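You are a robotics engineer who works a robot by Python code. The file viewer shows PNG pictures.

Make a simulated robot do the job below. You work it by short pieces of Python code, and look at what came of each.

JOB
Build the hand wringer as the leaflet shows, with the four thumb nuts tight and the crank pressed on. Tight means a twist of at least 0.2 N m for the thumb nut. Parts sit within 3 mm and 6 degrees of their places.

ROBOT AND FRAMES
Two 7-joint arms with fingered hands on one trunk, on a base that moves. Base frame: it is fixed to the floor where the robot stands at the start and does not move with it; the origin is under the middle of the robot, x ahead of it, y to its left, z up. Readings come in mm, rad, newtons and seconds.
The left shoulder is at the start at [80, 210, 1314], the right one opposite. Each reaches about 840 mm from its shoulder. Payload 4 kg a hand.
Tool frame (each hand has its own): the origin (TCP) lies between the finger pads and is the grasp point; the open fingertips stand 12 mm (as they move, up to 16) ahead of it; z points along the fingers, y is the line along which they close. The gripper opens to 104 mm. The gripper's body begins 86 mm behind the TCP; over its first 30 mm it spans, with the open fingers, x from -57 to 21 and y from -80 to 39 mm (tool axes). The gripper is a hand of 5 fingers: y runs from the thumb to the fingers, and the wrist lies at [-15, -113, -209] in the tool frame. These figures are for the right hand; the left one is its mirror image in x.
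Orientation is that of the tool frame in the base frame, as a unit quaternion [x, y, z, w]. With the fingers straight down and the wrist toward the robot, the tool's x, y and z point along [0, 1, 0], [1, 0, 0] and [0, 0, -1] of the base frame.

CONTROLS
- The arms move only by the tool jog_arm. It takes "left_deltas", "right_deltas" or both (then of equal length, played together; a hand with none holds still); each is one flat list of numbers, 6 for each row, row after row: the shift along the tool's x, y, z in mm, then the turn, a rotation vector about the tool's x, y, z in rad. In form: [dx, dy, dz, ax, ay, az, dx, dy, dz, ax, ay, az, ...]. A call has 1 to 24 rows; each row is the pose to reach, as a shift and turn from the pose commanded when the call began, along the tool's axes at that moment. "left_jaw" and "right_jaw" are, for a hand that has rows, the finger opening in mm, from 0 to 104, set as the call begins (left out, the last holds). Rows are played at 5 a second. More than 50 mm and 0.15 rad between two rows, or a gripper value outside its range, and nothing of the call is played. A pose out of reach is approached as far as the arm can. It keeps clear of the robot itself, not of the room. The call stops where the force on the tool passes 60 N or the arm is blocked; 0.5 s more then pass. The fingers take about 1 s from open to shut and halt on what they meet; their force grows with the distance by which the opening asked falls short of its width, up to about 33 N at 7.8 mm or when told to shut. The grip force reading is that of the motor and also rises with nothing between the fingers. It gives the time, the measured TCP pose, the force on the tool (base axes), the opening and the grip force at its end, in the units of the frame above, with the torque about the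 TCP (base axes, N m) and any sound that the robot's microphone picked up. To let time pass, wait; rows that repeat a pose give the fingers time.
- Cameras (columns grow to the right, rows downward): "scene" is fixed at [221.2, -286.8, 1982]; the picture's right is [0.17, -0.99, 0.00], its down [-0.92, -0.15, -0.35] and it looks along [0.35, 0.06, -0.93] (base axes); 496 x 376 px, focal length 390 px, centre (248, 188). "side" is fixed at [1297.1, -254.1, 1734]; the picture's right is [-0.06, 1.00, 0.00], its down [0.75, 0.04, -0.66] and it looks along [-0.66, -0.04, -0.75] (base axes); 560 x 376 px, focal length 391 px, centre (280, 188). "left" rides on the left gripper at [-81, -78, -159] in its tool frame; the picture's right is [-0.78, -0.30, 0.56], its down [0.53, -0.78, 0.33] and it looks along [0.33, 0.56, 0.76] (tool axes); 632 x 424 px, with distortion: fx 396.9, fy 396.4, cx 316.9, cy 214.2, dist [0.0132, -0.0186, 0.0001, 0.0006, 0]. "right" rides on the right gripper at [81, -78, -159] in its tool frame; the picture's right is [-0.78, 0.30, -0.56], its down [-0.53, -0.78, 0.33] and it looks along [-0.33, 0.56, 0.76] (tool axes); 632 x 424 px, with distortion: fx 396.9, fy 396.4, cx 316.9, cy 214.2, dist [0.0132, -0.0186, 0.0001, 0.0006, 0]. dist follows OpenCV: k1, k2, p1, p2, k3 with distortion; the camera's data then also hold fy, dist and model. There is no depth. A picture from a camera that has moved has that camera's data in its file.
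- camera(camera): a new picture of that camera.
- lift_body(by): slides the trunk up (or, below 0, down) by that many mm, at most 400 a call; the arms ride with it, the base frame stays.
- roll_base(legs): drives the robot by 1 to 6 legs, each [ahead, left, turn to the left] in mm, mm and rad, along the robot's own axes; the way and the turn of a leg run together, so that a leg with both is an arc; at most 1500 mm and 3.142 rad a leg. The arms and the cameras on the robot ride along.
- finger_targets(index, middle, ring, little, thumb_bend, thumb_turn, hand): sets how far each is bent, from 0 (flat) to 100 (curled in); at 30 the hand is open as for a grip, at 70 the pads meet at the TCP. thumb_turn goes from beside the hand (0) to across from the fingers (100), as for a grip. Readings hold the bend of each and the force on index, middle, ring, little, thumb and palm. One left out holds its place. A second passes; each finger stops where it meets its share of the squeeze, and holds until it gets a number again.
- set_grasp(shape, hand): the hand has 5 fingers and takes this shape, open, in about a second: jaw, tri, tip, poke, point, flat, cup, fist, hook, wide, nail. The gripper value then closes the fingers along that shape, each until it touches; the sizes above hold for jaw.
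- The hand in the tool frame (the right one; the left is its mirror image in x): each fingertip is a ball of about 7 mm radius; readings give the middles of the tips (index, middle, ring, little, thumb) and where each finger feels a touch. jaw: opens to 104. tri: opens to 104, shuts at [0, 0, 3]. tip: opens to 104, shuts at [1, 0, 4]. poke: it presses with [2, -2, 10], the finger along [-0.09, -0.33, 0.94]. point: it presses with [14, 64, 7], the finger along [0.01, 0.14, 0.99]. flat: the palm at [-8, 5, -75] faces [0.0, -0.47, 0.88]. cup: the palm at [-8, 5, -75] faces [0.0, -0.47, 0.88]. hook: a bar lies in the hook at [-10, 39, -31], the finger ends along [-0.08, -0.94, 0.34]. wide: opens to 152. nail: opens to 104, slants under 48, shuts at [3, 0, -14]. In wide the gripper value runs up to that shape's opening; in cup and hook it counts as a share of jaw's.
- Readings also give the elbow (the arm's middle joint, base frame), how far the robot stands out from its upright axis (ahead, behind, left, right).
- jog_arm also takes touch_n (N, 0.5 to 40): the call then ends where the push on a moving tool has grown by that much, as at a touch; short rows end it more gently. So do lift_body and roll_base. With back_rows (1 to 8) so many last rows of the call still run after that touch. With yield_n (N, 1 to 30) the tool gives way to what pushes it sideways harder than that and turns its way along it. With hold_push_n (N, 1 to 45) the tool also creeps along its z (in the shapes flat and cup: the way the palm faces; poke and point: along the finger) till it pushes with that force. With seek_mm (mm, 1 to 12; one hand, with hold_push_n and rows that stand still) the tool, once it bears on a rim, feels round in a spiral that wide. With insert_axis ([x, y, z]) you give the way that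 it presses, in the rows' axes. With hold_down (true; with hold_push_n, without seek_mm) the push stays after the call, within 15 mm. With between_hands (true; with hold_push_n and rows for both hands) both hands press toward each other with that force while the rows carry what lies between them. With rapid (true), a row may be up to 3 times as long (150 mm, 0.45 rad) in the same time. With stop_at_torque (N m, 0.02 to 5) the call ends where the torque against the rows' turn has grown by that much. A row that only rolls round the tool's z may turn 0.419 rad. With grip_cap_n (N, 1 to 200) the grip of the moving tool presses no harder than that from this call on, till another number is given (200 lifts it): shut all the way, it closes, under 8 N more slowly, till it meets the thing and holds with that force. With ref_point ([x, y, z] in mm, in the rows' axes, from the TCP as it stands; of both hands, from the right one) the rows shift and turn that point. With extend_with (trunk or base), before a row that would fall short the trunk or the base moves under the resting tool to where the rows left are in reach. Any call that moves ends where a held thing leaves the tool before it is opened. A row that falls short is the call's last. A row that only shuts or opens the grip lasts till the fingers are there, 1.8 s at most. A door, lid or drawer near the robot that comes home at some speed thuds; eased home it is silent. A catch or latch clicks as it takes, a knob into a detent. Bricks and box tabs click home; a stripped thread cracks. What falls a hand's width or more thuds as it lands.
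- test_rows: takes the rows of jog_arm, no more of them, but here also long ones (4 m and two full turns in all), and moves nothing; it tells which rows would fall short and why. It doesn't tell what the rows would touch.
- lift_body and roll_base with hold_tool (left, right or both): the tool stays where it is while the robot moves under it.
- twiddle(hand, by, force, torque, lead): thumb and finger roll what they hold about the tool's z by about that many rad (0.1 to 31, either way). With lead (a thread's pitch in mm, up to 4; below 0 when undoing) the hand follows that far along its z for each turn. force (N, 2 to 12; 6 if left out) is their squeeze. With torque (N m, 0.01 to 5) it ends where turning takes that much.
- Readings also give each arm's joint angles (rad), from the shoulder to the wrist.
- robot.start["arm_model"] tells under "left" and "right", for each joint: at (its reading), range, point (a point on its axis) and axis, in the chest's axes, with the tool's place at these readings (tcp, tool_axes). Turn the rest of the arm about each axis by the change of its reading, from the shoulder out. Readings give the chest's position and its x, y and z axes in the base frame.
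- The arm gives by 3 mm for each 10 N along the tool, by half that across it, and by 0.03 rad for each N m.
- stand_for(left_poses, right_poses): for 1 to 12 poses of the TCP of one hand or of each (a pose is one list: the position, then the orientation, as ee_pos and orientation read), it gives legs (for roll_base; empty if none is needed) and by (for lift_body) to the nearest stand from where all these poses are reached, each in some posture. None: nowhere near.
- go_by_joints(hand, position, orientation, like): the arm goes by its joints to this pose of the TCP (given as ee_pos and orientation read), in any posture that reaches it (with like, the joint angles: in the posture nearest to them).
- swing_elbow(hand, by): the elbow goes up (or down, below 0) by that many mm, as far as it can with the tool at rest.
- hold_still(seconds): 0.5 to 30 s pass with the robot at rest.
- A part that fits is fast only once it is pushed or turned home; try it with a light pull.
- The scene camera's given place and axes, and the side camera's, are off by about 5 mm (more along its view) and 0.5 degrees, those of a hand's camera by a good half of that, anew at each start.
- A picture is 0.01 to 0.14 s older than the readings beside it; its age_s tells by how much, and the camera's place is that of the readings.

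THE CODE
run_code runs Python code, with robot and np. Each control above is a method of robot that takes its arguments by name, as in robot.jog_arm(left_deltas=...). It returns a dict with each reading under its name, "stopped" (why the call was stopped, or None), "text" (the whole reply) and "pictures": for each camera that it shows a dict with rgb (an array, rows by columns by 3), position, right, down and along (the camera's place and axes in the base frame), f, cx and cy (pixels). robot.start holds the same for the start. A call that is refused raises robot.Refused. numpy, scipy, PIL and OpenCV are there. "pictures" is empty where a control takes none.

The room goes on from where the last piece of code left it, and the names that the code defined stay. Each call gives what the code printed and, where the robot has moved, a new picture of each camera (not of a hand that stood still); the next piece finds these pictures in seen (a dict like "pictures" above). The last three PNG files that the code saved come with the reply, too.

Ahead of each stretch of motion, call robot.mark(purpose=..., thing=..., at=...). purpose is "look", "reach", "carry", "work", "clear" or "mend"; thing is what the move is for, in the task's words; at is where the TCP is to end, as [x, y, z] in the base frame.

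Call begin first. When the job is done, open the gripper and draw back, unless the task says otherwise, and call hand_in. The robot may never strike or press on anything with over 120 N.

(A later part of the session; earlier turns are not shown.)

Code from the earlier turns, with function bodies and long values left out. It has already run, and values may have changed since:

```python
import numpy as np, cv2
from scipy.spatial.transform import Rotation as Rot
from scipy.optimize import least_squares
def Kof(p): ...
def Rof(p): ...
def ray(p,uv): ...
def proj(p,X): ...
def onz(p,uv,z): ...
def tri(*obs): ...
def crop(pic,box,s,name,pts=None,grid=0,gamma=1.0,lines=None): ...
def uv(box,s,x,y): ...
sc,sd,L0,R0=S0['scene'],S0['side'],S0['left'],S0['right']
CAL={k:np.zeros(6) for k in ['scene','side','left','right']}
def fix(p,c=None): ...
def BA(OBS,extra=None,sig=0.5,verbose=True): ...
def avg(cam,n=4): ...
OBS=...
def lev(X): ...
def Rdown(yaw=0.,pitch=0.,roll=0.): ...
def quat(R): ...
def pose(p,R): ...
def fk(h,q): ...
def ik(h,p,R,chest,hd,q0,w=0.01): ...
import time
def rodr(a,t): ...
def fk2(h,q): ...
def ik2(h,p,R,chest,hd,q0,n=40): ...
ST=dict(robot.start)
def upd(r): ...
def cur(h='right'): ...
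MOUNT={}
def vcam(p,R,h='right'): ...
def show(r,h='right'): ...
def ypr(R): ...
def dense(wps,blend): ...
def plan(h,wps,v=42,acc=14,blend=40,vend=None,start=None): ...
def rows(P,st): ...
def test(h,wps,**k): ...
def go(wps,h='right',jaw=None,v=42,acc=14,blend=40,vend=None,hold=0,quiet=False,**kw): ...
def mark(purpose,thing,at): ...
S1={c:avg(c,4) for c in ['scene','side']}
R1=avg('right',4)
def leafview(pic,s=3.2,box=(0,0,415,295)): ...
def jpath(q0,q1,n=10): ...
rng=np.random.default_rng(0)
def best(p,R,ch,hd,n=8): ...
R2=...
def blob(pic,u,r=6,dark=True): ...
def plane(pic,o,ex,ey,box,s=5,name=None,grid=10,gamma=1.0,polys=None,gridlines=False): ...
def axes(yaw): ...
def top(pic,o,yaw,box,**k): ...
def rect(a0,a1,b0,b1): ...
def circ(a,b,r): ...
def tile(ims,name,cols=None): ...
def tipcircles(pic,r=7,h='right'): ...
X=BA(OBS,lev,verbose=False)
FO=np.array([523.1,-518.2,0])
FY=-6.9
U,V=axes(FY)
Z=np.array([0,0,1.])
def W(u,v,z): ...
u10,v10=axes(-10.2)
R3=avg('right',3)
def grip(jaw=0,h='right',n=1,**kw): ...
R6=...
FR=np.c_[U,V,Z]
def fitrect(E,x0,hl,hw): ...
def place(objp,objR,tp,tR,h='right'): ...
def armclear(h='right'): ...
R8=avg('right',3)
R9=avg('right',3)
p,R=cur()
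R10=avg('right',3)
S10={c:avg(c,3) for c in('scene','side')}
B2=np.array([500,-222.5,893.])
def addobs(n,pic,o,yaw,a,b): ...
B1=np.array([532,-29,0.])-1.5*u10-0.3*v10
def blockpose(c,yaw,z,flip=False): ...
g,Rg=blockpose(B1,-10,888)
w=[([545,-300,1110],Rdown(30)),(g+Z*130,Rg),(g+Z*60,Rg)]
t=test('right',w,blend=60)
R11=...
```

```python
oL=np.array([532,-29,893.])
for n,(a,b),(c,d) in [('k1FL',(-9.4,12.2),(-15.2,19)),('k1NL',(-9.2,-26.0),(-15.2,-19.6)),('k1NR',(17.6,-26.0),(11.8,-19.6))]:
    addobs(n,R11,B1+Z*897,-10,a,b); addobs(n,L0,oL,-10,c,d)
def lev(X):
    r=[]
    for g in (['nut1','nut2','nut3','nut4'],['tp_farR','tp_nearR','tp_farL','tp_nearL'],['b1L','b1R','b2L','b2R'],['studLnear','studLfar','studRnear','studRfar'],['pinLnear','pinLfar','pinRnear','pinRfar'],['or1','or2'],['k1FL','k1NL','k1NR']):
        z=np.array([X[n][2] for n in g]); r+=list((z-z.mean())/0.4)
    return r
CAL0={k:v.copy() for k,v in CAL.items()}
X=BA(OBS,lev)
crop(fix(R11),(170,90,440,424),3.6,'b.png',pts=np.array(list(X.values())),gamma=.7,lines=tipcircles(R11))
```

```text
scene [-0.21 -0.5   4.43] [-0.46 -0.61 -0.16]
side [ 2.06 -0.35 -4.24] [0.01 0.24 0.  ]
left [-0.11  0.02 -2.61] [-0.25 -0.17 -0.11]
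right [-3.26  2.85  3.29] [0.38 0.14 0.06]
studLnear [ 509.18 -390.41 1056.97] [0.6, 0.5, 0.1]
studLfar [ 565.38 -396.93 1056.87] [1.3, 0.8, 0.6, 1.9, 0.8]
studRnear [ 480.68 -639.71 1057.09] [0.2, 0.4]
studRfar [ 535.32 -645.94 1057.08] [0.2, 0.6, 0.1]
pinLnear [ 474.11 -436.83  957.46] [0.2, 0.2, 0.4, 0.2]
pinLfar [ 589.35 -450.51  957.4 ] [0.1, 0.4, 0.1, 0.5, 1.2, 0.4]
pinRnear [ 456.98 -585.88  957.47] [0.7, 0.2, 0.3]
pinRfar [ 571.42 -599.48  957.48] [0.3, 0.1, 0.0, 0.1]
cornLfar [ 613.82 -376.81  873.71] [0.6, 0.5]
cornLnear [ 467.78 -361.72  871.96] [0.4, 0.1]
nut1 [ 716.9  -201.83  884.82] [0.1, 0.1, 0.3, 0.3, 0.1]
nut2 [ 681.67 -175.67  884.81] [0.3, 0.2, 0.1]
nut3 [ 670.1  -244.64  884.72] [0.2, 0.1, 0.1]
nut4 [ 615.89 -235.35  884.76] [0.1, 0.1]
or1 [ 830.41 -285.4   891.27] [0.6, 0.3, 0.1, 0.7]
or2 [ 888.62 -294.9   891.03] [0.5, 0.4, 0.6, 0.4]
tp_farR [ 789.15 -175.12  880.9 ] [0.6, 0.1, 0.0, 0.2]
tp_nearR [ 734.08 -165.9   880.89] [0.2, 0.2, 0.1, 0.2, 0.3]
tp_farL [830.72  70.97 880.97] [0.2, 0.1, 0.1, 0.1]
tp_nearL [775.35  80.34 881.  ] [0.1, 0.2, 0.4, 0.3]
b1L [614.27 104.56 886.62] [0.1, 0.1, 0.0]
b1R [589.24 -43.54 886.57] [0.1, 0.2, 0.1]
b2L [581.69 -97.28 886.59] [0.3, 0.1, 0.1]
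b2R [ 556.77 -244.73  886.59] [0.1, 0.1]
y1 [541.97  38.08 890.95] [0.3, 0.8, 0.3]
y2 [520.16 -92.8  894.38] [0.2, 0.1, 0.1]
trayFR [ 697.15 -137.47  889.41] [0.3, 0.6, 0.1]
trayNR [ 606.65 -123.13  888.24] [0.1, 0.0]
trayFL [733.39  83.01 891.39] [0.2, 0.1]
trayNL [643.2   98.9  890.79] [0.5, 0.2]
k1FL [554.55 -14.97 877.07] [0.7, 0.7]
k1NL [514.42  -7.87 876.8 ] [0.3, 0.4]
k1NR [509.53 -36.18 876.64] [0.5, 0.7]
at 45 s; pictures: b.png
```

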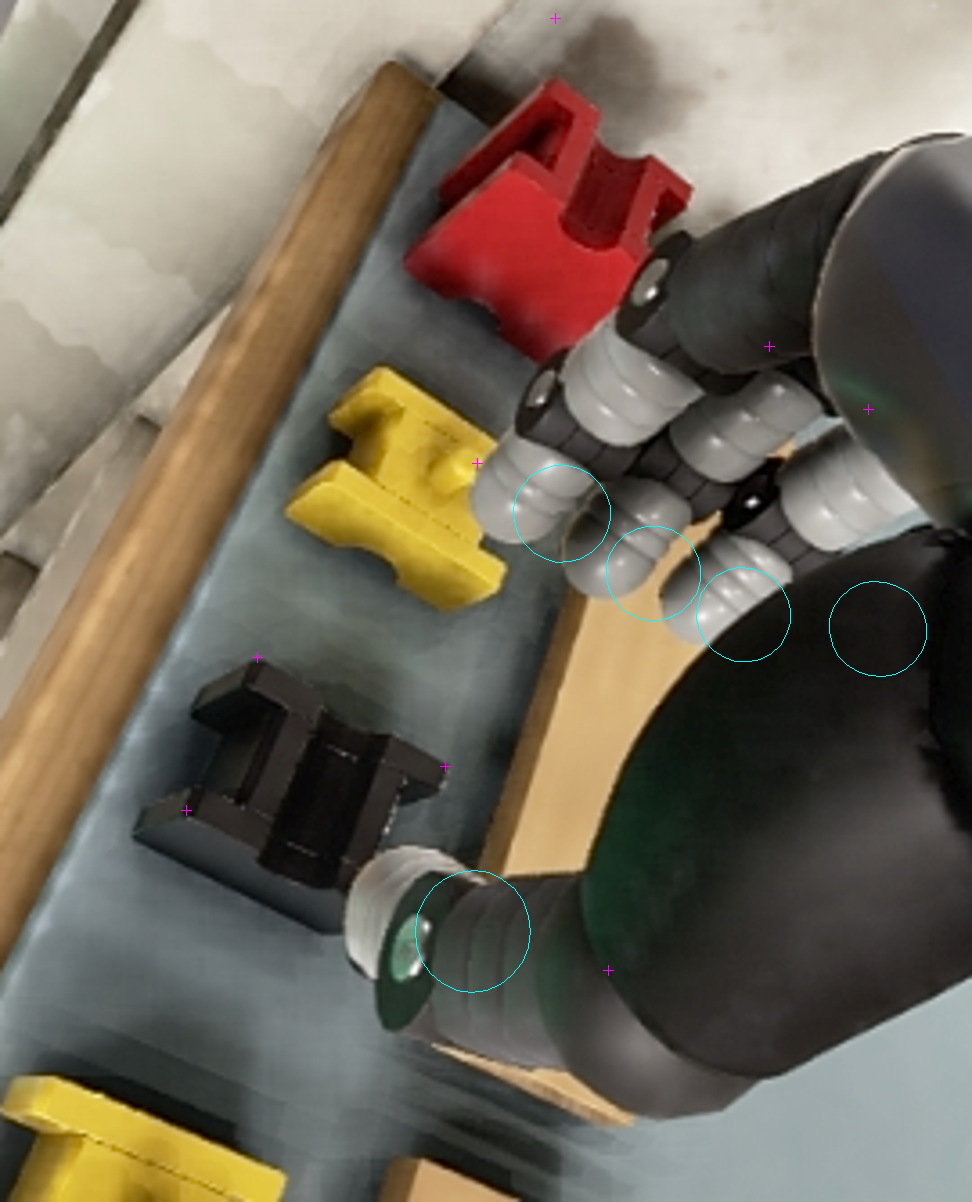

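```python
p,R=cur()
print('mount now',R.T@(R11['position']-p),'start',MOUNT['right'][0],np.degrees(Rot.from_matrix((R.T@Rof(R11))@MOUNT['right'][1].T).as_rotvec()))
r=robot.camera(camera='right'); print(r['text']); print({k:v for k,v in r['pictures']['right'].items() if k!='rgb'})
print({k:v for k,v in seen['right'].items() if k!='rgb'})
```

```text
mount now [  83.53  -78.27 -157.92] start [  81.02  -78.82 -158.37] [-0.08  0.12 -0.01]
taken
{'position': array([ 432.8,  -90.7, 1107.5]), 'right': array([0.82, 0.15, 0.56]), 'down': array([ 0.39, -0.86, -0.33]), 'along': array([ 0.43,  0.49, -0.76]), 'f': 396.9, 'cx': 316.9, 'cy': 214.2, 'fy': 396.4, 'dist': array([ 0.01, -0.02,  0.  ,  0.  ,  0.  ]), 'model': 'radial', 'age_s': 0.047}
{'position': array([ 432.8,  -90.7, 1107.5]), 'right': array([0.82, 0.15, 0.56]), 'down': array([ 0.39, -0.86, -0.33]), 'along': array([ 0.43,  0.49, -0.76]), 'f': 396.9, 'cx': 316.9, 'cy': 214.2, 'fy': 396.4, 'dist': array([ 0.01, -0.02,  0.  ,  0.  ,  0.  ]), 'model': 'radial', 'age_s': 0.047}
at 45 s; pictures: none, as the robot has not moved
```

```python
for k in CAL: CAL[k]=CAL0[k].copy()
lib8=r'''
def toolof(pic):
    h=pic['cam']; raw=pic.get('raw',pic); R=Rof(raw)@MOUNT[h][1].T; return np.array(raw['position'])-R@MOUNT[h][0],R
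def snap(h='right',n=3):
    pic=avg(h,n); p,R=toolof(pic); p0,R0_=cur(h)
    print('   settle',p-p0,np.degrees(Rot.from_matrix(R@R0_.T).as_rotvec()),'-> p',p,ypr(R))
    ST[h+'_ee_pos']=list(p); ST[h+'_orientation']=quat(R); pic['tips']=np.array(ST[h+'_fingertips']); return pic
def tipcircles(pic,tips=None,r=7):
    p,R=toolof(pic); L=[]; c0=fix(pic)['position']
    for t in (pic['tips'] if tips is None else tips):
        c=p+R@np.array(t); d=c-c0; d/=np.linalg.norm(d); a=np.cross(d,[0.3,0.2,1]); a/=np.linalg.norm(a); b=np.cross(d,a)
        L.append([c+r*(a*np.cos(x)+b*np.sin(x)) for x in np.linspace(0,2*np.pi,25)])
    return L
'''
open('lib8.py','w').write(lib8); exec(lib8)
R11['tips']=np.array(ST['right_fingertips'])
R3['tips']=np.array([[8.2, 14.5, 3.5], [-9.0, 14.2, 3.1], [0.0, -15.0, 2.2]])
R10['tips']=np.array([[9.3, 17.6, 3.8], [-8.9, 18.0, 4.1],[-0.2, -20.0, 2.7]])
R2['tips']=np.array(robot.start['right_fingertips'])
tile([crop(fix(R11),(255,195,395,385),5,None,gamma=.7,lines=tipcircles(R11),grid=10),crop(fix(R3),(255,195,395,385),5,None,gamma=.7,lines=tipcircles(R3),grid=10)],'a.png')
tile([crop(fix(R10),(255,195,395,385),5,None,gamma=.7,lines=tipcircles(R10),grid=10),crop(fix(R2),(290,130,430,260),5,None,gamma=.7,lines=tipcircles(R2),grid=10)],'b.png')
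```

```text
at 45 s; pictures: a.png, b.png
```

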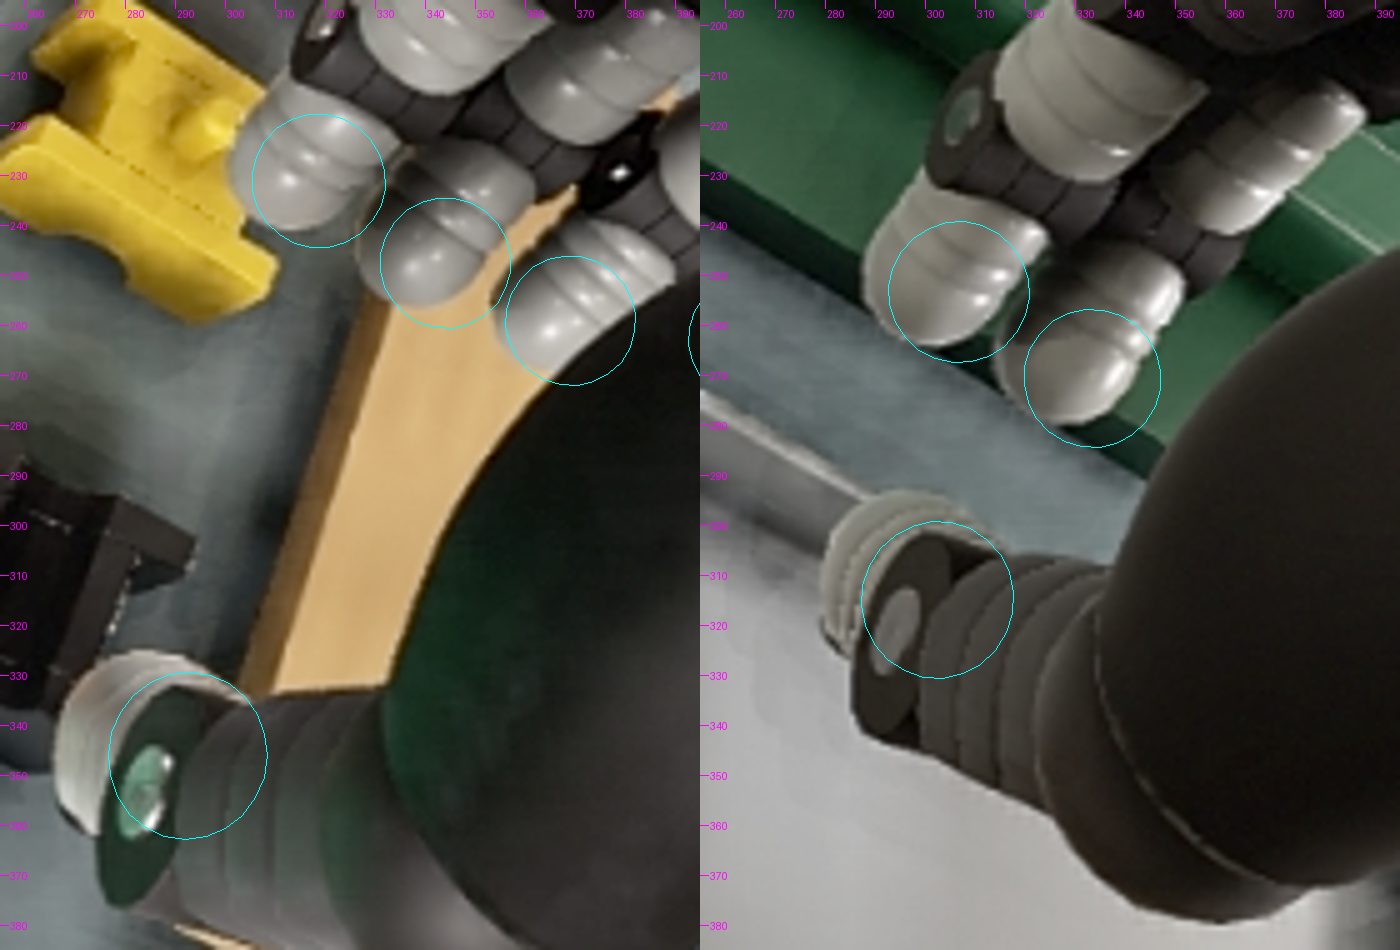

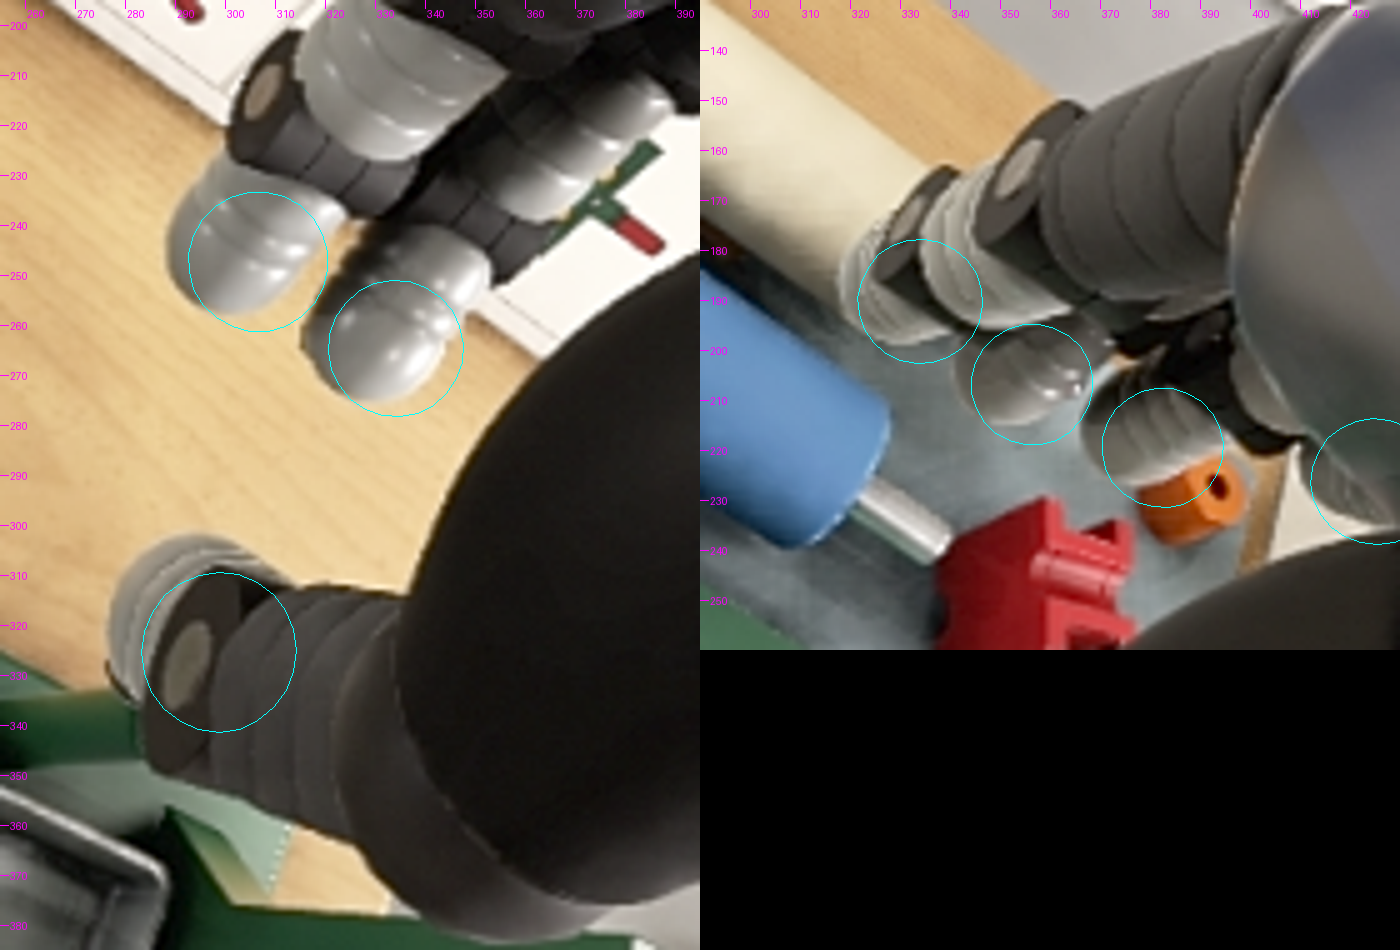

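```python
TIPOBS=[]
for pic,offs in [(R11,[(-4.5,-2.8),(-4.5,-3.8),(-3.5,-3.0)]),(R3,[(-5,-2.8),(-5.3,-3.8)]),(R10,[(-4.8,-3),(-5.2,-2.8)]),(R2,[(-3.8,-3),(-3.5,-3.3),(-4,-3.5)])]:
    p,R=toolof(pic)
    for t,o in zip(pic['tips'],offs):
        Xw=p+R@t; TIPOBS.append((pic,Xw,proj(fix(pic),Xw)[0]+o))
lib9=r'''
def BA2(OBS,extra=None,sig=0.5,verbose=True):
    names=list(OBS); cams=list(CAL)
    pics={}
    for n in names:
        for p,u in OBS[n]:
            if p['cam'] in('left','right'): pics[id(p)]=p
    ids=list(pics); npi=len(ids)
    X0=[tri(*[(fix(p),u) for p,u in OBS[n]])[0] for n in names]
    pr={'scene':[4,4,7,.008,.008,.008],'side':[4,4,7,.008,.008,.008],'left':[2.5,2.5,4,.005,.005,.005],'right':[2.5,2.5,4,.005,.005,.005]}
    ns=np.array([.5,.5,.5,.0012,.0012,.0012])
    groups={}
    for j,n in enumerate(names):
        for p,u in OBS[n]: groups.setdefault(id(p),[p,[],[]]); groups[id(p)][1].append(j); groups[id(p)][2].append(u)
    def f(x):
        C={k:x[6*i:6*i+6] for i,k in enumerate(cams)}; N=dict(zip(ids,x[24:24+6*npi].reshape(-1,6))); X=x[24+6*npi:].reshape(-1,3); r=[]
        for k in cams: r.append(C[k]/pr[k])
        for i in ids: r.append(N[i]/ns)
        for i,(p,js,us) in groups.items():
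            r.append(((proj(fix(p,C[p['cam']]+N.get(i,0)),X[js])-us)/sig).ravel())
        for p,Xw,u in TIPOBS: r.append((proj(fix(p,C[p['cam']]),Xw)[0]-u)/1.5)
        if extra: r.append(np.array(extra(dict(zip(names,X)))))
        return np.concatenate(r)
    x0=np.r_[np.concatenate([CAL[k] for k in cams]),np.zeros(6*npi),np.ravel(X0)]
    xs=np.r_[np.tile([1,1,1,.002,.002,.002],4+npi),np.ones(3*len(names))]
    s=least_squares(f,x0,x_scale=xs,loss='soft_l1',f_scale=2,max_nfev=25)
    for i,k in enumerate(cams): CAL[k]=s.x[6*i:6*i+6].copy()
    N=dict(zip(ids,s.x[24:24+6*npi].reshape(-1,6)))
    X=dict(zip(names,s.x[24+6*npi:].reshape(-1,3)))
    for k in cams: print(k,CAL[k][:3],np.degrees(CAL[k][3:]))
    print('tips',np.array([proj(fix(p),Xw)[0]-u for p,Xw,u in TIPOBS]).mean(0))
    if verbose:
        for i in ids: print('  noise',N[i][:3],np.degrees(N[i][3:]))
        for n in names: print(n,X[n],[round(float(np.linalg.norm(proj(fix(p,CAL[p['cam']]+N.get(id(p),0)),X[n])[0]-u)),1) for p,u in OBS[n]])
    return X
'''
open('lib9.py','w').write(lib9); exec(lib9)
t0=time.time(); X=BA2(OBS,lev); print(time.time()-t0)
```

```text
scene [ 0.67 -1.43  1.22] [-0.49 -0.53 -0.24]
side [ 0.66 -1.62 -5.99] [ 0.07  0.18 -0.04]
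left [ 0.34 -0.8  -5.78] [-0.16 -0.15 -0.17]
right [0.76 3.18 1.31] [0.35 0.1  0.03]
tips [ 0.08 -0.01]
  noise [ 0.04 -0.06 -0.09] [0.01 0.   0.  ]
  noise [-0.29  0.31 -0.06] [-0.01 -0.04 -0.01]
  noise [ 0.17 -0.72 -0.05] [0.04 0.04 0.03]
  noise [0.11 0.17 0.08] [-0.01  0.01 -0.01]
  noise [-0.31  0.21 -0.06] [-0.01 -0.02 -0.01]
  noise [ 0.01 -0.03 -0.07] [-0.01 -0.01 -0.01]
  noise [-0.03 -0.    0.04] [-0.   -0.01 -0.  ]
  noise [0.11 0.14 0.11] [-0.01  0.01 -0.  ]
studLnear [ 508.86 -392.8  1060.43] [0.7, 0.6, 0.1]
studLfar [ 565.18 -399.55 1060.39] [1.4, 0.9, 0.5, 0.4, 0.1]
studRnear [ 480.78 -642.18 1060.58] [0.2, 0.3]
studRfar [ 535.71 -648.64 1060.62] [0.3, 0.6, 0.2]
pinLnear [ 474.29 -439.21  960.35] [0.1, 0.2, 0.4, 0.2]
pinLfar [ 589.36 -452.91  960.29] [0.1, 0.3, 0.1, 0.3, 0.5, 0.1]
pinRnear [ 456.94 -588.49  960.4 ] [0.7, 0.3, 0.3]
pinRfar [ 571.33 -602.04  960.41] [0.3, 0.2, 0.1, 0.1]
cornLfar [ 613.51 -379.3   876.91] [0.6, 0.6]
cornLnear [ 467.35 -364.07  875.24] [0.3, 0.1]
nut1 [ 716.21 -204.27  887.87] [0.1, 0.2, 0.3, 0.2, 0.2]
nut2 [ 680.97 -178.04  887.84] [0.3, 0.2, 0.1]
nut3 [ 669.57 -247.06  887.76] [0.3, 0.1, 0.2]
nut4 [ 615.39 -237.83  887.81] [0.1, 0.1]
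or1 [ 829.88 -287.82  894.24] [0.6, 0.3, 0.1, 0.6]
or2 [ 887.99 -297.28  893.98] [0.4, 0.4, 0.6, 0.4]
tp_farR [ 788.46 -177.54  883.89] [0.6, 0.0, 0.1, 0.3]
tp_nearR [ 733.38 -168.34  883.89] [0.2, 0.1, 0.1, 0.2, 0.2]
tp_farL [829.91  68.65 883.94] [0.1, 0.2, 0.2, 0.1]
tp_nearL [774.51  78.   883.96] [0.1, 0.1, 0.4, 0.3]
b1L [613.43 101.91 889.65] [0.1, 0.1, 0.0]
b1R [588.49 -46.   889.6 ] [0.1, 0.1, 0.1]
b2L [580.97 -99.69 889.62] [0.3, 0.1, 0.1]
b2R [ 556.27 -247.27  889.63] [0.1, 0.1]
y1 [541.23  35.48 894.06] [0.3, 0.9, 0.3]
y2 [519.48 -95.22 897.4 ] [0.3, 0.2, 0.1]
trayFR [ 696.46 -139.86  892.3 ] [0.3, 0.6, 0.1]
trayNR [ 605.94 -125.52  891.17] [0.1, 0.0]
trayFL [732.54  80.52 894.31] [0.2, 0.1]
trayNL [642.35  96.29 893.79] [0.5, 0.2]
k1FL [552.75 -18.81 889.27] [0.3, 0.4]
k1NL [513.85 -12.04 889.11] [0.2, 0.2]
k1NR [509.1  -39.37 889.02] [0.3, 0.4]
11.381976842880249
at 45 s; pictures: none, as the robot has not moved
```

```python
def setframe(X):
    global FO,FY,U,V,FR
    A=np.array([X[k][:2] for k in ['pinLnear','pinLfar','pinRnear','pinRfar','studLnear','studLfar','studRnear','studRfar']])
    M=np.array([[-75,-57.7],[-75,57.7],[75,-57.7],[75,57.7],[-125,-28],[-125,28],[125,-28],[125,28]])
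    def f(x):
        u,v=axes(x[2]); return (x[:2]+M[:,:1]*u[:2]+M[:,1:]*v[:2]-A).ravel()
    s=least_squares(f,[523,-520,-7]); FO=np.r_[s.x[:2],0]; FY=s.x[2]; U,V=axes(FY); FR=np.c_[U,V,Z]; print('frame',s.x,s.fun.reshape(-1,2).T)
setframe(X)
pp_,RR_=toolof(R11); ST['right_ee_pos']=list(pp_); ST['right_orientation']=quat(RR_)
def blockpose(c,yaw,z,flip=False):
    R=Rdown(yaw+(-90 if flip else 90)); return np.array([c[0],c[1],z])+1.0*R[:,0],R
g,Rg=blockpose([530.9,-29.1],-9.9,887.5)
r=go([(g+Z*30,Rg),(g,Rg)],v=16,acc=8,vend=4,blend=10)
R12=snap()
tile([top(R12,[530.9,-29.1,890],-9.9,(-40,40,-40,50),s=8,grid=10,gamma=.5,polys=[rect(-13.7,13.7,-19.6,19.6)])],'a.png')
```

```text
frame [ 522.8  -520.73   -6.66] [[-0.1  -0.56 -0.13  0.1   0.62 -0.08 -0.27  0.42]
 [-0.33 -0.01 -0.04  0.13 -0.52 -0.27  0.54  0.51]]
t 47.2 stop None | p [533.4 -29.4 887. ] ypr [80.   0.1  0.1] F [0.5, -0.2, -0.6] T [0.05, 0.01, -0.02] w 45.7 gf 0.0 ff [0.0, 0.1, 0.0, 0.0, 0.0, 0.0]
   > right joints allow a turn about the tool's z of: [6.283, -2.269]
   err [ 3.49 -0.47 -0.5 ] rows 6
   settle [-1.11 -0.86  0.87] [ 0.18 -0.04  0.03] -> p [532.29 -30.26 887.87] [80.  -0.1  0.1]
at 47 s; pictures: scene, right, side, a.png
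```

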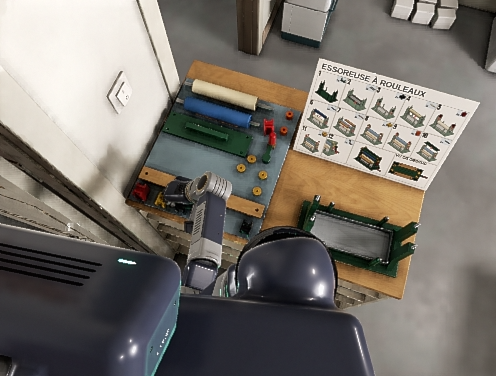

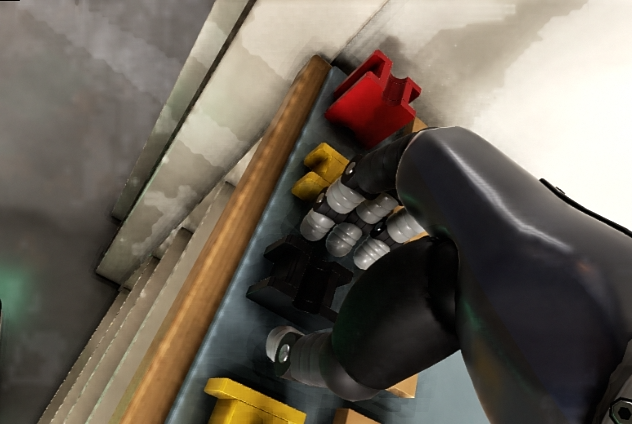

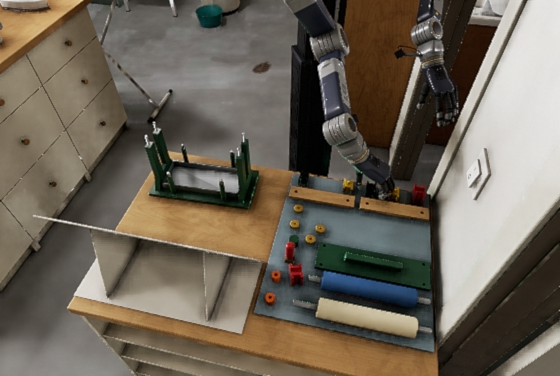

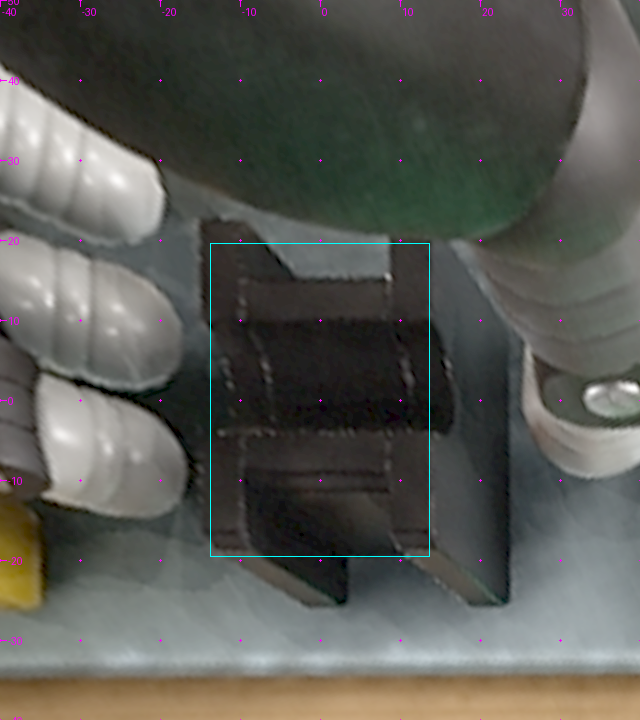

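```python
import re,json
def tiptest(h,row):
    t=robot.test_rows(**{h+'_deltas':[float(x) for x in row]})['text']
    return np.array(json.loads(re.search(r'\(base frame\): (\[\[.*?\]\])',t).group(1)))
p,R=cur(); tips=np.array(ST['right_fingertips'])
for i in range(4):
    d=rng.uniform(-2,2,3)*(i>0); T=tiptest('right',list(d)+[0,0,0]); print(d,(T-(tips+d)@R.T).mean(0),(T-(tips+d)@R.T).std(0))
print('aim',g,'read',p)
A=[tiptest('right',list(d)+[0,0,0]).mean(0) for d in np.r_[np.eye(3),-np.eye(3)]*150]
Rc=np.array([(A[i]-A[i+3])/300 for i in range(3)]).T; u_,s_,vt=np.linalg.svd(Rc); print(ypr(u_@vt))
print(robot.camera(camera='right')['pictures']['right']['position'],R12['position'])
```

```text
[ 0. -0.  0.] [533.06 -30.85 886.91] [0.56 0.37 0.23]
[-0.75  1.03 -0.86] [533.14 -30.73 886.25] [0.56 0.37 0.38]
[ 1.07 -1.93 -1.48] [533.24 -30.74 886.42] [0.41 0.38 0.23]
[-0.96  1.48 -0.71] [533.05 -30.74 886.2 ] [0.54 0.38 0.23]
aim [529.91 -28.93 887.5 ] read [532.29 -30.26 887.87]
[80.1  0.1  0.1]
[ 439.1  -94.1 1046.3] [ 439.1  -94.1 1046.3]
at 47 s; pictures: scene, side
```

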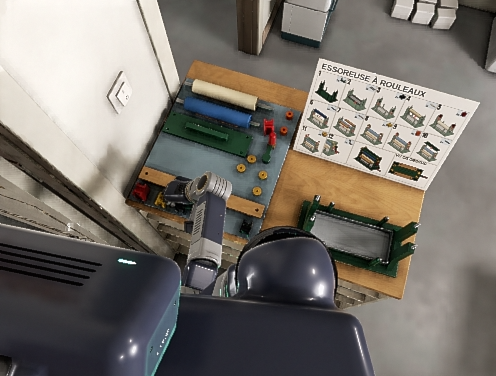

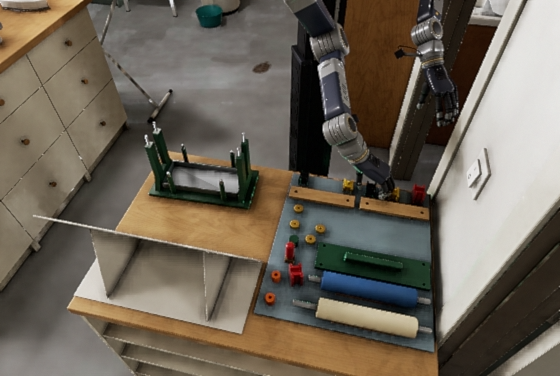

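```python
lib10=r'''
import re,json
CMD={}; LOG=[]
def tiptest(h,row):
    t=robot.test_rows(**{h+'_deltas':[float(x) for x in row]})['text']
    return np.array(json.loads(re.search(r'\(base frame\): (\[\[.*?\]\])',t).group(1)))
def cmdpose(h='right'):
    D=np.array([[400.3,0,0],[-400.3,0,0],[0,400.6,0],[0,-400.6,0]])
    A=[tiptest(h,list(d)+[0,0,0]).mean(0) for d in D]
    x=(A[0]-A[1]); y=(A[2]-A[3]); x/=np.linalg.norm(x); y/=np.linalg.norm(y)
    u_,s_,vt=np.linalg.svd(np.c_[x,y,np.cross(x,y)]); R=u_@vt
    B=[tiptest(h,[0,0,0]+list(np.pi*e*0.99999)).mean(0) for e in np.eye(3)]
    CMD[h]=((np.mean(A,0)+np.sum(B,0))/4,R); return CMD[h]
def meas(h='right'): return np.array(ST[h+'_ee_pos'],float),Rot.from_quat(ST[h+'_orientation']).as_matrix()
def cur(h='right'): return CMD[h] if CMD.get(h) else cmdpose(h)
def loc(p): return FR.T@(np.array(p)-FO)
def show(r,h='right'):
    p,R=cur(h); m,Rm=meas(h); d=m-p; dr=np.degrees(Rot.from_matrix(Rm@R.T).as_rotvec()); LOG.append(np.r_[d,dr])
    print('t',r.get('clock'),'| cmd',p,'loc',loc(p),'ypr',ypr(R),'read-cmd',d,dr,'\n    F',r.get(h+'_ft_force'),'T',r.get(h+'_wrist_torque'),'w',r.get(h+'_grip_width'),'ff',r.get(h+'_finger forces'),'elbow',r.get(h+'_elbow'))
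    for l in r['text'].split('\n'):
        if not (l.startswith(('left_','right_','clock','trunk travel','robot x','stands out','chest')) or 'joints allow' in l): print('   >',l)
def act(name,h='right',**kw):
    r=upd(getattr(robot,name)(**kw))
    if name not in('set_grasp','finger_targets','hold_still'): CMD.clear()
    show(r,h); return r
def go(wps,h='right',jaw=None,v=42,acc=14,blend=40,vend=None,hold=0,quiet=False,**kw):
    P=plan(h,wps,v,acc,blend,vend); P+=[P[-1]]*hold; st=cur(h)
    nc=(len(P)+23)//24; per=(len(P)+nc-1)//nc
    for c in range(nc):
        ch=P[c*per:(c+1)*per]; a={h+'_deltas':rows(ch,st)}
        if jaw is not None and c==0: a[h+'_jaw']=jaw
        r=upd(robot.jog_arm(**a,**kw)); st=ch[-1]; CMD[h]=st
        if r['stopped'] or 'short' in r['text'] or any(k in kw for k in('hold_push_n','yield_n','extend_with')): CMD.clear()
        if r['stopped']: break
    if not quiet: show(r,h)
    return r
def grip(jaw=0,h='right',n=1,**kw):
    r=upd(robot.jog_arm(**{h+'_deltas':[0.]*6*n,h+'_jaw':jaw},**kw))
    if r['stopped'] or 'hold_push_n' in kw: CMD.clear()
    show(r,h); print('    tips',r[h+'_fingertips'],r[h+'_bend']); return r
def snap(h='right',n=3,w=0.3):
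    "averaged picture, its pose blended from the commanded pose and the reading"
    pic=avg(h,n); m,Rm=toolof(pic); p,R=cur(h); dr=Rot.from_matrix(Rm@R.T).as_rotvec()
    print('    pic-cmd',m-p,np.degrees(dr)); LOG.append(np.r_[m-p,np.degrees(dr)])
    p2=p+w*(m-p); R2=Rot.from_rotvec(0.5*dr).as_matrix()@R
    pic['read']=(m,Rm); pic['position']=p2+R2@MOUNT[h][0]; pic['right'],pic['down'],pic['along']=(R2@MOUNT[h][1]).T
    pic['tips']=np.array(ST[h+'_fingertips']); return pic
'''
open('lib10.py','w').write(lib10); exec(lib10)
t0=time.time(); print(cmdpose()[0],ypr(CMD['right'][1]),time.time()-t0)
r=grip(22.5)
p,R=cur()
for yaw,mid in((FY+90,80),(FY-90,0)):
    w=[(p+Z*90,R),([535,-230,1110],Rdown(mid)),(W(-125,0,1110),Rdown(yaw)),(W(-125,0,990),Rdown(yaw))]
    test('right',w,blend=50)
```

```text
[533.08 -30.45 886.9 ] [80.2  0.1  0.1] 3.636777400970459
t 48.3 | cmd [533.08 -30.45 886.9 ] loc [-488.16  -46.62  886.9 ] ypr [80.2  0.1  0.1] read-cmd [ 0.22  0.95 -0.  ] [-0.03  0.05 -0.14] 
    F [-0.4, 0.7, -0.6] T [-0.04, -0.02, 0.02] w 28.1 ff [10.8, 4.7, 0.0, 0.0, 15.6, 0.0] elbow [236.5, -166.3, 1169.8]
    tips [[5.7, 20.2, 3.3], [-10.9, 21.2, 2.4], [-26.9, 17.9, 0.4], [-42.6, 20.9, -12.1], [-0.3, -17.1, 1.7]] [61.0, 60.0, 62.0, 61.0, 60.0, 100.0]
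16 rows: every row is in reach
right fingertips at the last pose, as now bent (base frame): [[534.0, -376.0, 987.0], [551.0, -377.0, 987.0], [566.0, -382.0, 990.0], [582.0, -381.0, 1002.0], [535.0, -413.0, 988.0]]
29 rows: every row is in reach
right fingertips at the last pose, as now bent (base frame): [[541.0, -417.0, 987.0], [524.0, -416.0, 987.0], [508.0, -411.0, 990.0], [492.0, -412.0, 1002.0], [539.0, -380.0, 988.0]]
at 48 s; pictures: scene, right, side
```

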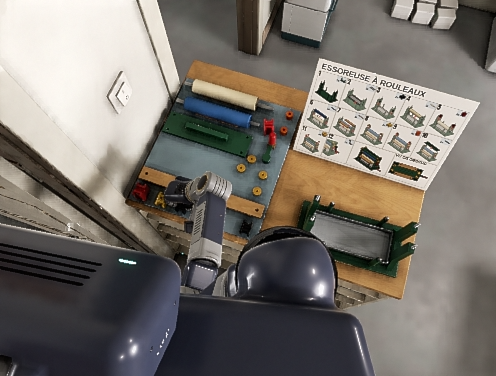

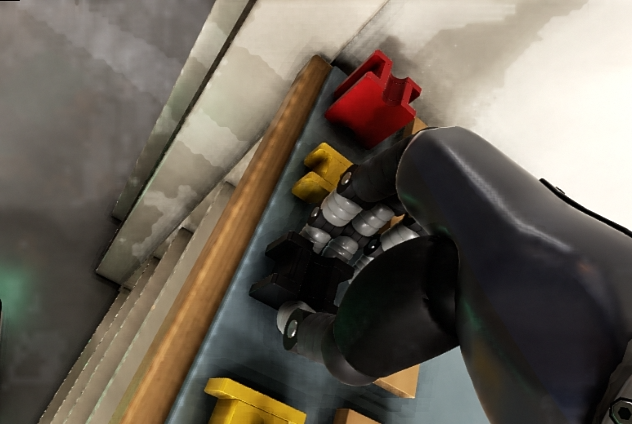

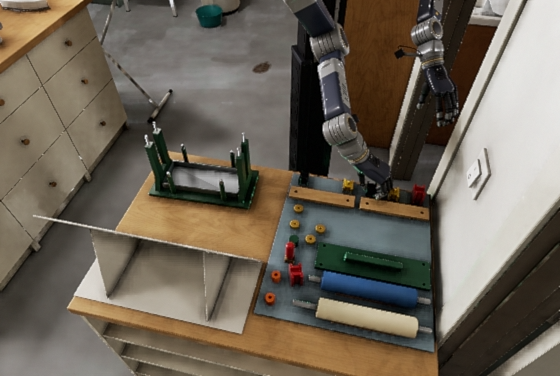

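```python
r=act('finger_targets',ring=48,little=48,hand='right'); print(r['right_fingertips'])
if r['right_finger forces'][4]>8:
    mark('carry','black bearing block',W(-125,0,992))
    p,R=cur(); Rs=Rdown(FY+90)
    tgt=W(-125,0,1075)-1.6*Rs[:,1]
    r=go([(p+Z*90,R),([535,-230,1110],Rdown(81)),(tgt+Z*35,Rs,25),(tgt,Rs)],blend=60); print(armclear(),r['right_joint angles'])
    R13=snap(n=4)
    crop(fix(R13),(120,150,440,424),4,'a.png',pts=np.array(list(X.values())),gamma=.55,grid=10)
```

```text
t 49.3 | cmd [533.08 -30.45 886.9 ] loc [-488.16  -46.62  886.9 ] ypr [80.2  0.1  0.1] read-cmd [0.12 0.95 0.4 ] [ 0.08  0.04 -0.03] 
    F [0.1, -0.7, 1.7] T [0.03, 0.02, 0.07] w 21.8 ff [17.4, 8.8, 0.0, 0.0, 26.5, 0.1] elbow [236.8, -169.0, 1171.1]
[[6.0, 21.3, 3.9], [-11.1, 21.3, 4.6], [-27.1, 34.6, 0.5], [-43.7, 37.8, -12.5], [1.3, -17.0, 2.7]]
t 53.8 | cmd [ 537.11 -398.16 1075.  ] loc [-123.4    0.  1075. ] ypr [83.3  0.   0. ] read-cmd [ 0.39 -1.24  0.2 ] [-0.01 -0.11  0.23] 
    F [0.6, -0.3, 0.0] T [0.02, 0.0, 0.0] w 21.8 ff [17.1, 8.8, 0.0, 0.0, 25.9, 0.1] elbow [249.2, -525.7, 1208.7]
(array([ 245., -524., 1208.]), array([ 535., -512., 1286.]), 240) [-1.093, -0.773, 1.637, 1.806, 1.44, -1.676, -1.358]
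    pic-cmd [-1.5   0.46  0.87] [ 0.18 -0.02  0.13]
at 54 s; pictures: scene, right, side, a.png
```

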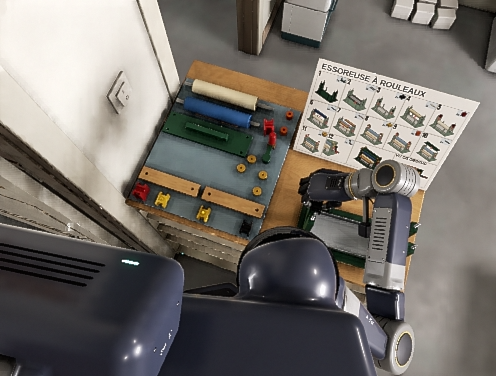

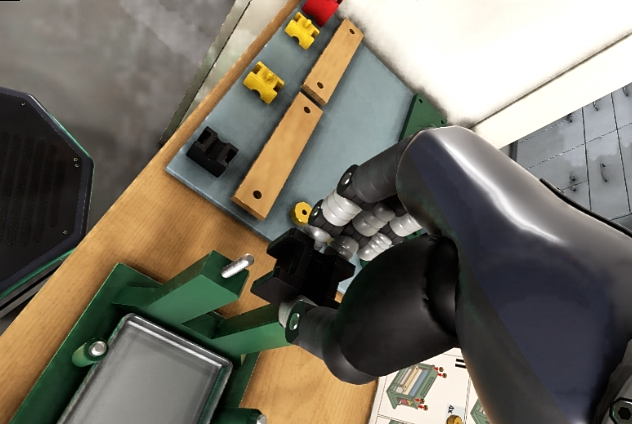

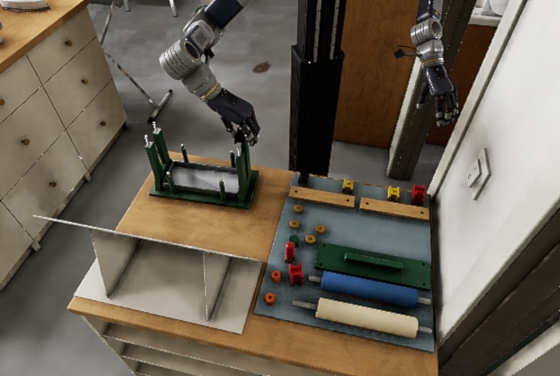

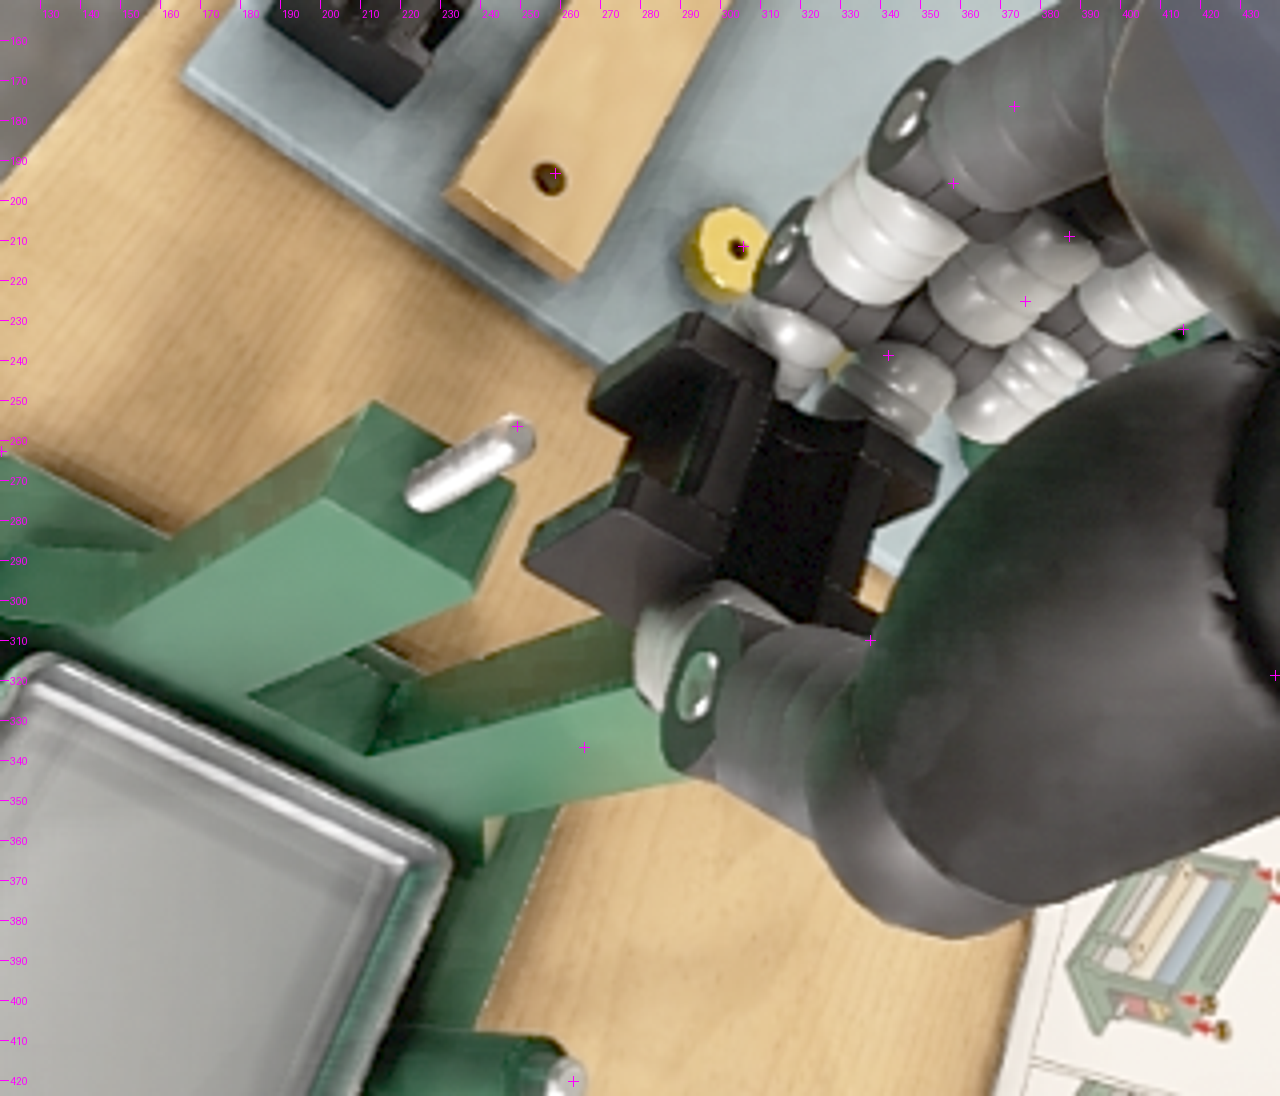

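```python
tile([crop(R12,(240,220,365,335),6,None,gamma=.45,grid=10),crop(R13,(240,220,365,335),6,None,gamma=.45,grid=10)],'a.png')
tile([top(R13,W(-125,0,1034),FY,(-25,25,-50,30),s=9,grid=5,gamma=.7,polys=[rect(-8,8,-41,-17.5),rect(-8,8,17.5,41)]),top(R13,W(-125,0,1081),FY,(-25,35,-40,40),s=9,grid=5,gamma=.45,polys=[rect(-13.8,13.8,-19.4,19.4)])],'b.png')
```

```text
at 54 s; pictures: a.png, b.png
```

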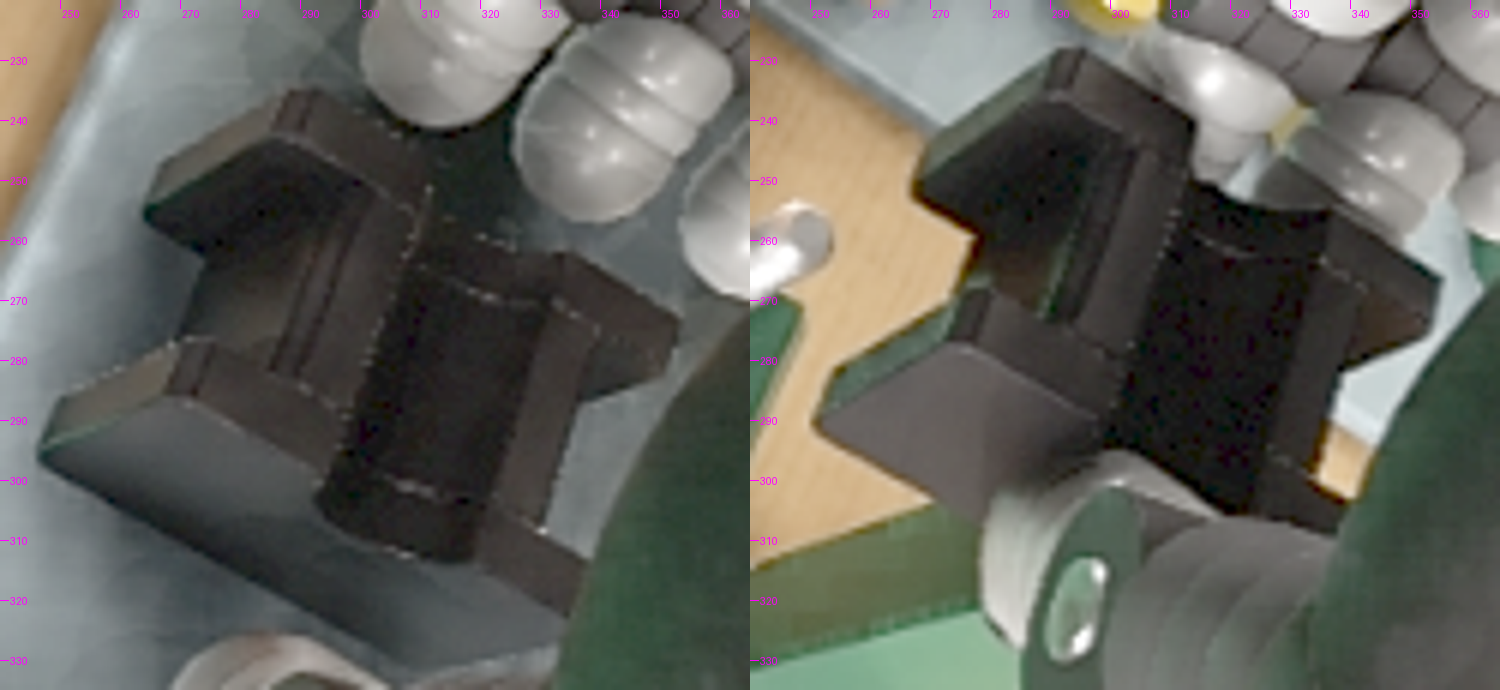

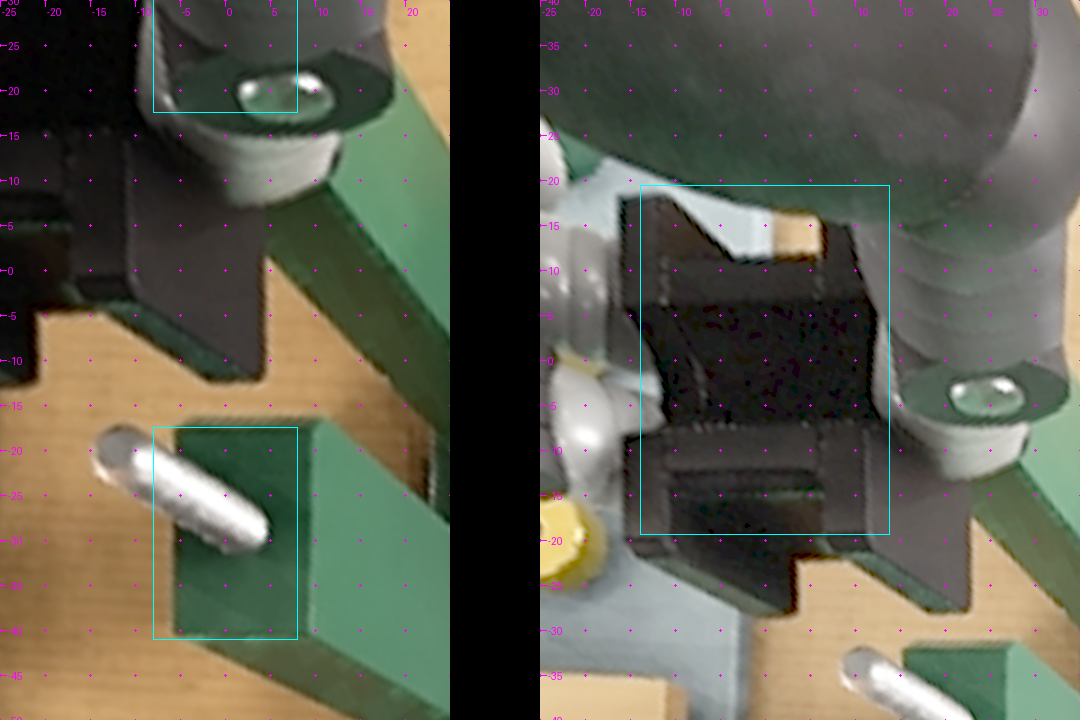

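```python
lib11=r'''
def pnp(obs,c0,R0,verbose=True,pri=(20,20,20,.3,.3,.3)):
    "obs: (pic, model point, pixel); gives the thing's place and axes"
    def f(x):
        Rr=R0@Rot.from_rotvec(x[3:]).as_matrix(); return np.r_[np.concatenate([proj(fix(p),c0+x[:3]+Rr@np.array(m,float))[0]-u for p,m,u in obs]),x/pri]
    s=least_squares(f,np.zeros(6),x_scale=[1,1,1,.03,.03,.03],loss='soft_l1'); Rr=R0@Rot.from_rotvec(s.x[3:]).as_matrix()
    if verbose: print('pnp loc',loc(c0+s.x[:3]),'rot',np.degrees(Rot.from_matrix(FR.T@Rr).as_rotvec()),'res',np.linalg.norm(s.fun[:-6].reshape(-1,2),axis=1))
    return c0+s.x[:3],Rr
def onplane(pic,px,o,n):
    c,d=ray(fix(pic),px); return c+d*((np.array(o)-c)@n)/(d@n)
'''
open('lib11.py','w').write(lib11); exec(lib11)
b6=((240,220),6)
prs={'A':((287,90),(313,50),'c'),'A2':((313,89),(334,47),'t'),'B':((272,138),(298,91),'c'),'B2':((295,138),(318,88),'t'),'C':((143,210),(162,190),'b'),'D':((190,341),(215,288),'c'),'D2':((210,339),(238,286),'t'),'D3':((168,393),(198,338),'c'),'D4':((192,394),(222,340),'t'),'E':((37,457),(62,424),'b'),'F':((680,320),(692,280),'c'),'G':((563,252),(583,208),'t')}
u99,v99=axes(-9.9); Rb=np.c_[u99,v99,Z]
for zt in (893,):
    M={k:Rb.T@(onz(fix(R12),uv(*b6,*a),{'t':zt,'c':zt-1,'b':zt-24}[c])-[531.9,-30.2,zt]) for k,(a,b,c) in prs.items()}
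    print(M)
```

```text
{'A': array([-12.62, -20.75,  -1.  ]), 'A2': array([-13.38, -19.15,   0.  ]), 'B': array([ -8.23, -20.37,  -1.  ]), 'B2': array([ -8.75, -18.99,   0.  ]), 'C': array([ -8.88, -20.05, -24.  ]), 'D': array([  9.92, -20.22,  -1.  ]), 'D2': array([  9.44, -19.21,   0.  ]), 'D3': array([ 14.28, -20.26,  -1.  ]), 'D4': array([ 13.86, -18.89,   0.  ]), 'E': array([ 14.57, -19.8 , -24.  ]), 'F': array([-14.57,  19.95,  -1.  ]), 'G': array([-13.3 ,   6.64,   0.  ])}
at 54 s; pictures: none, as the robot has not moved
```

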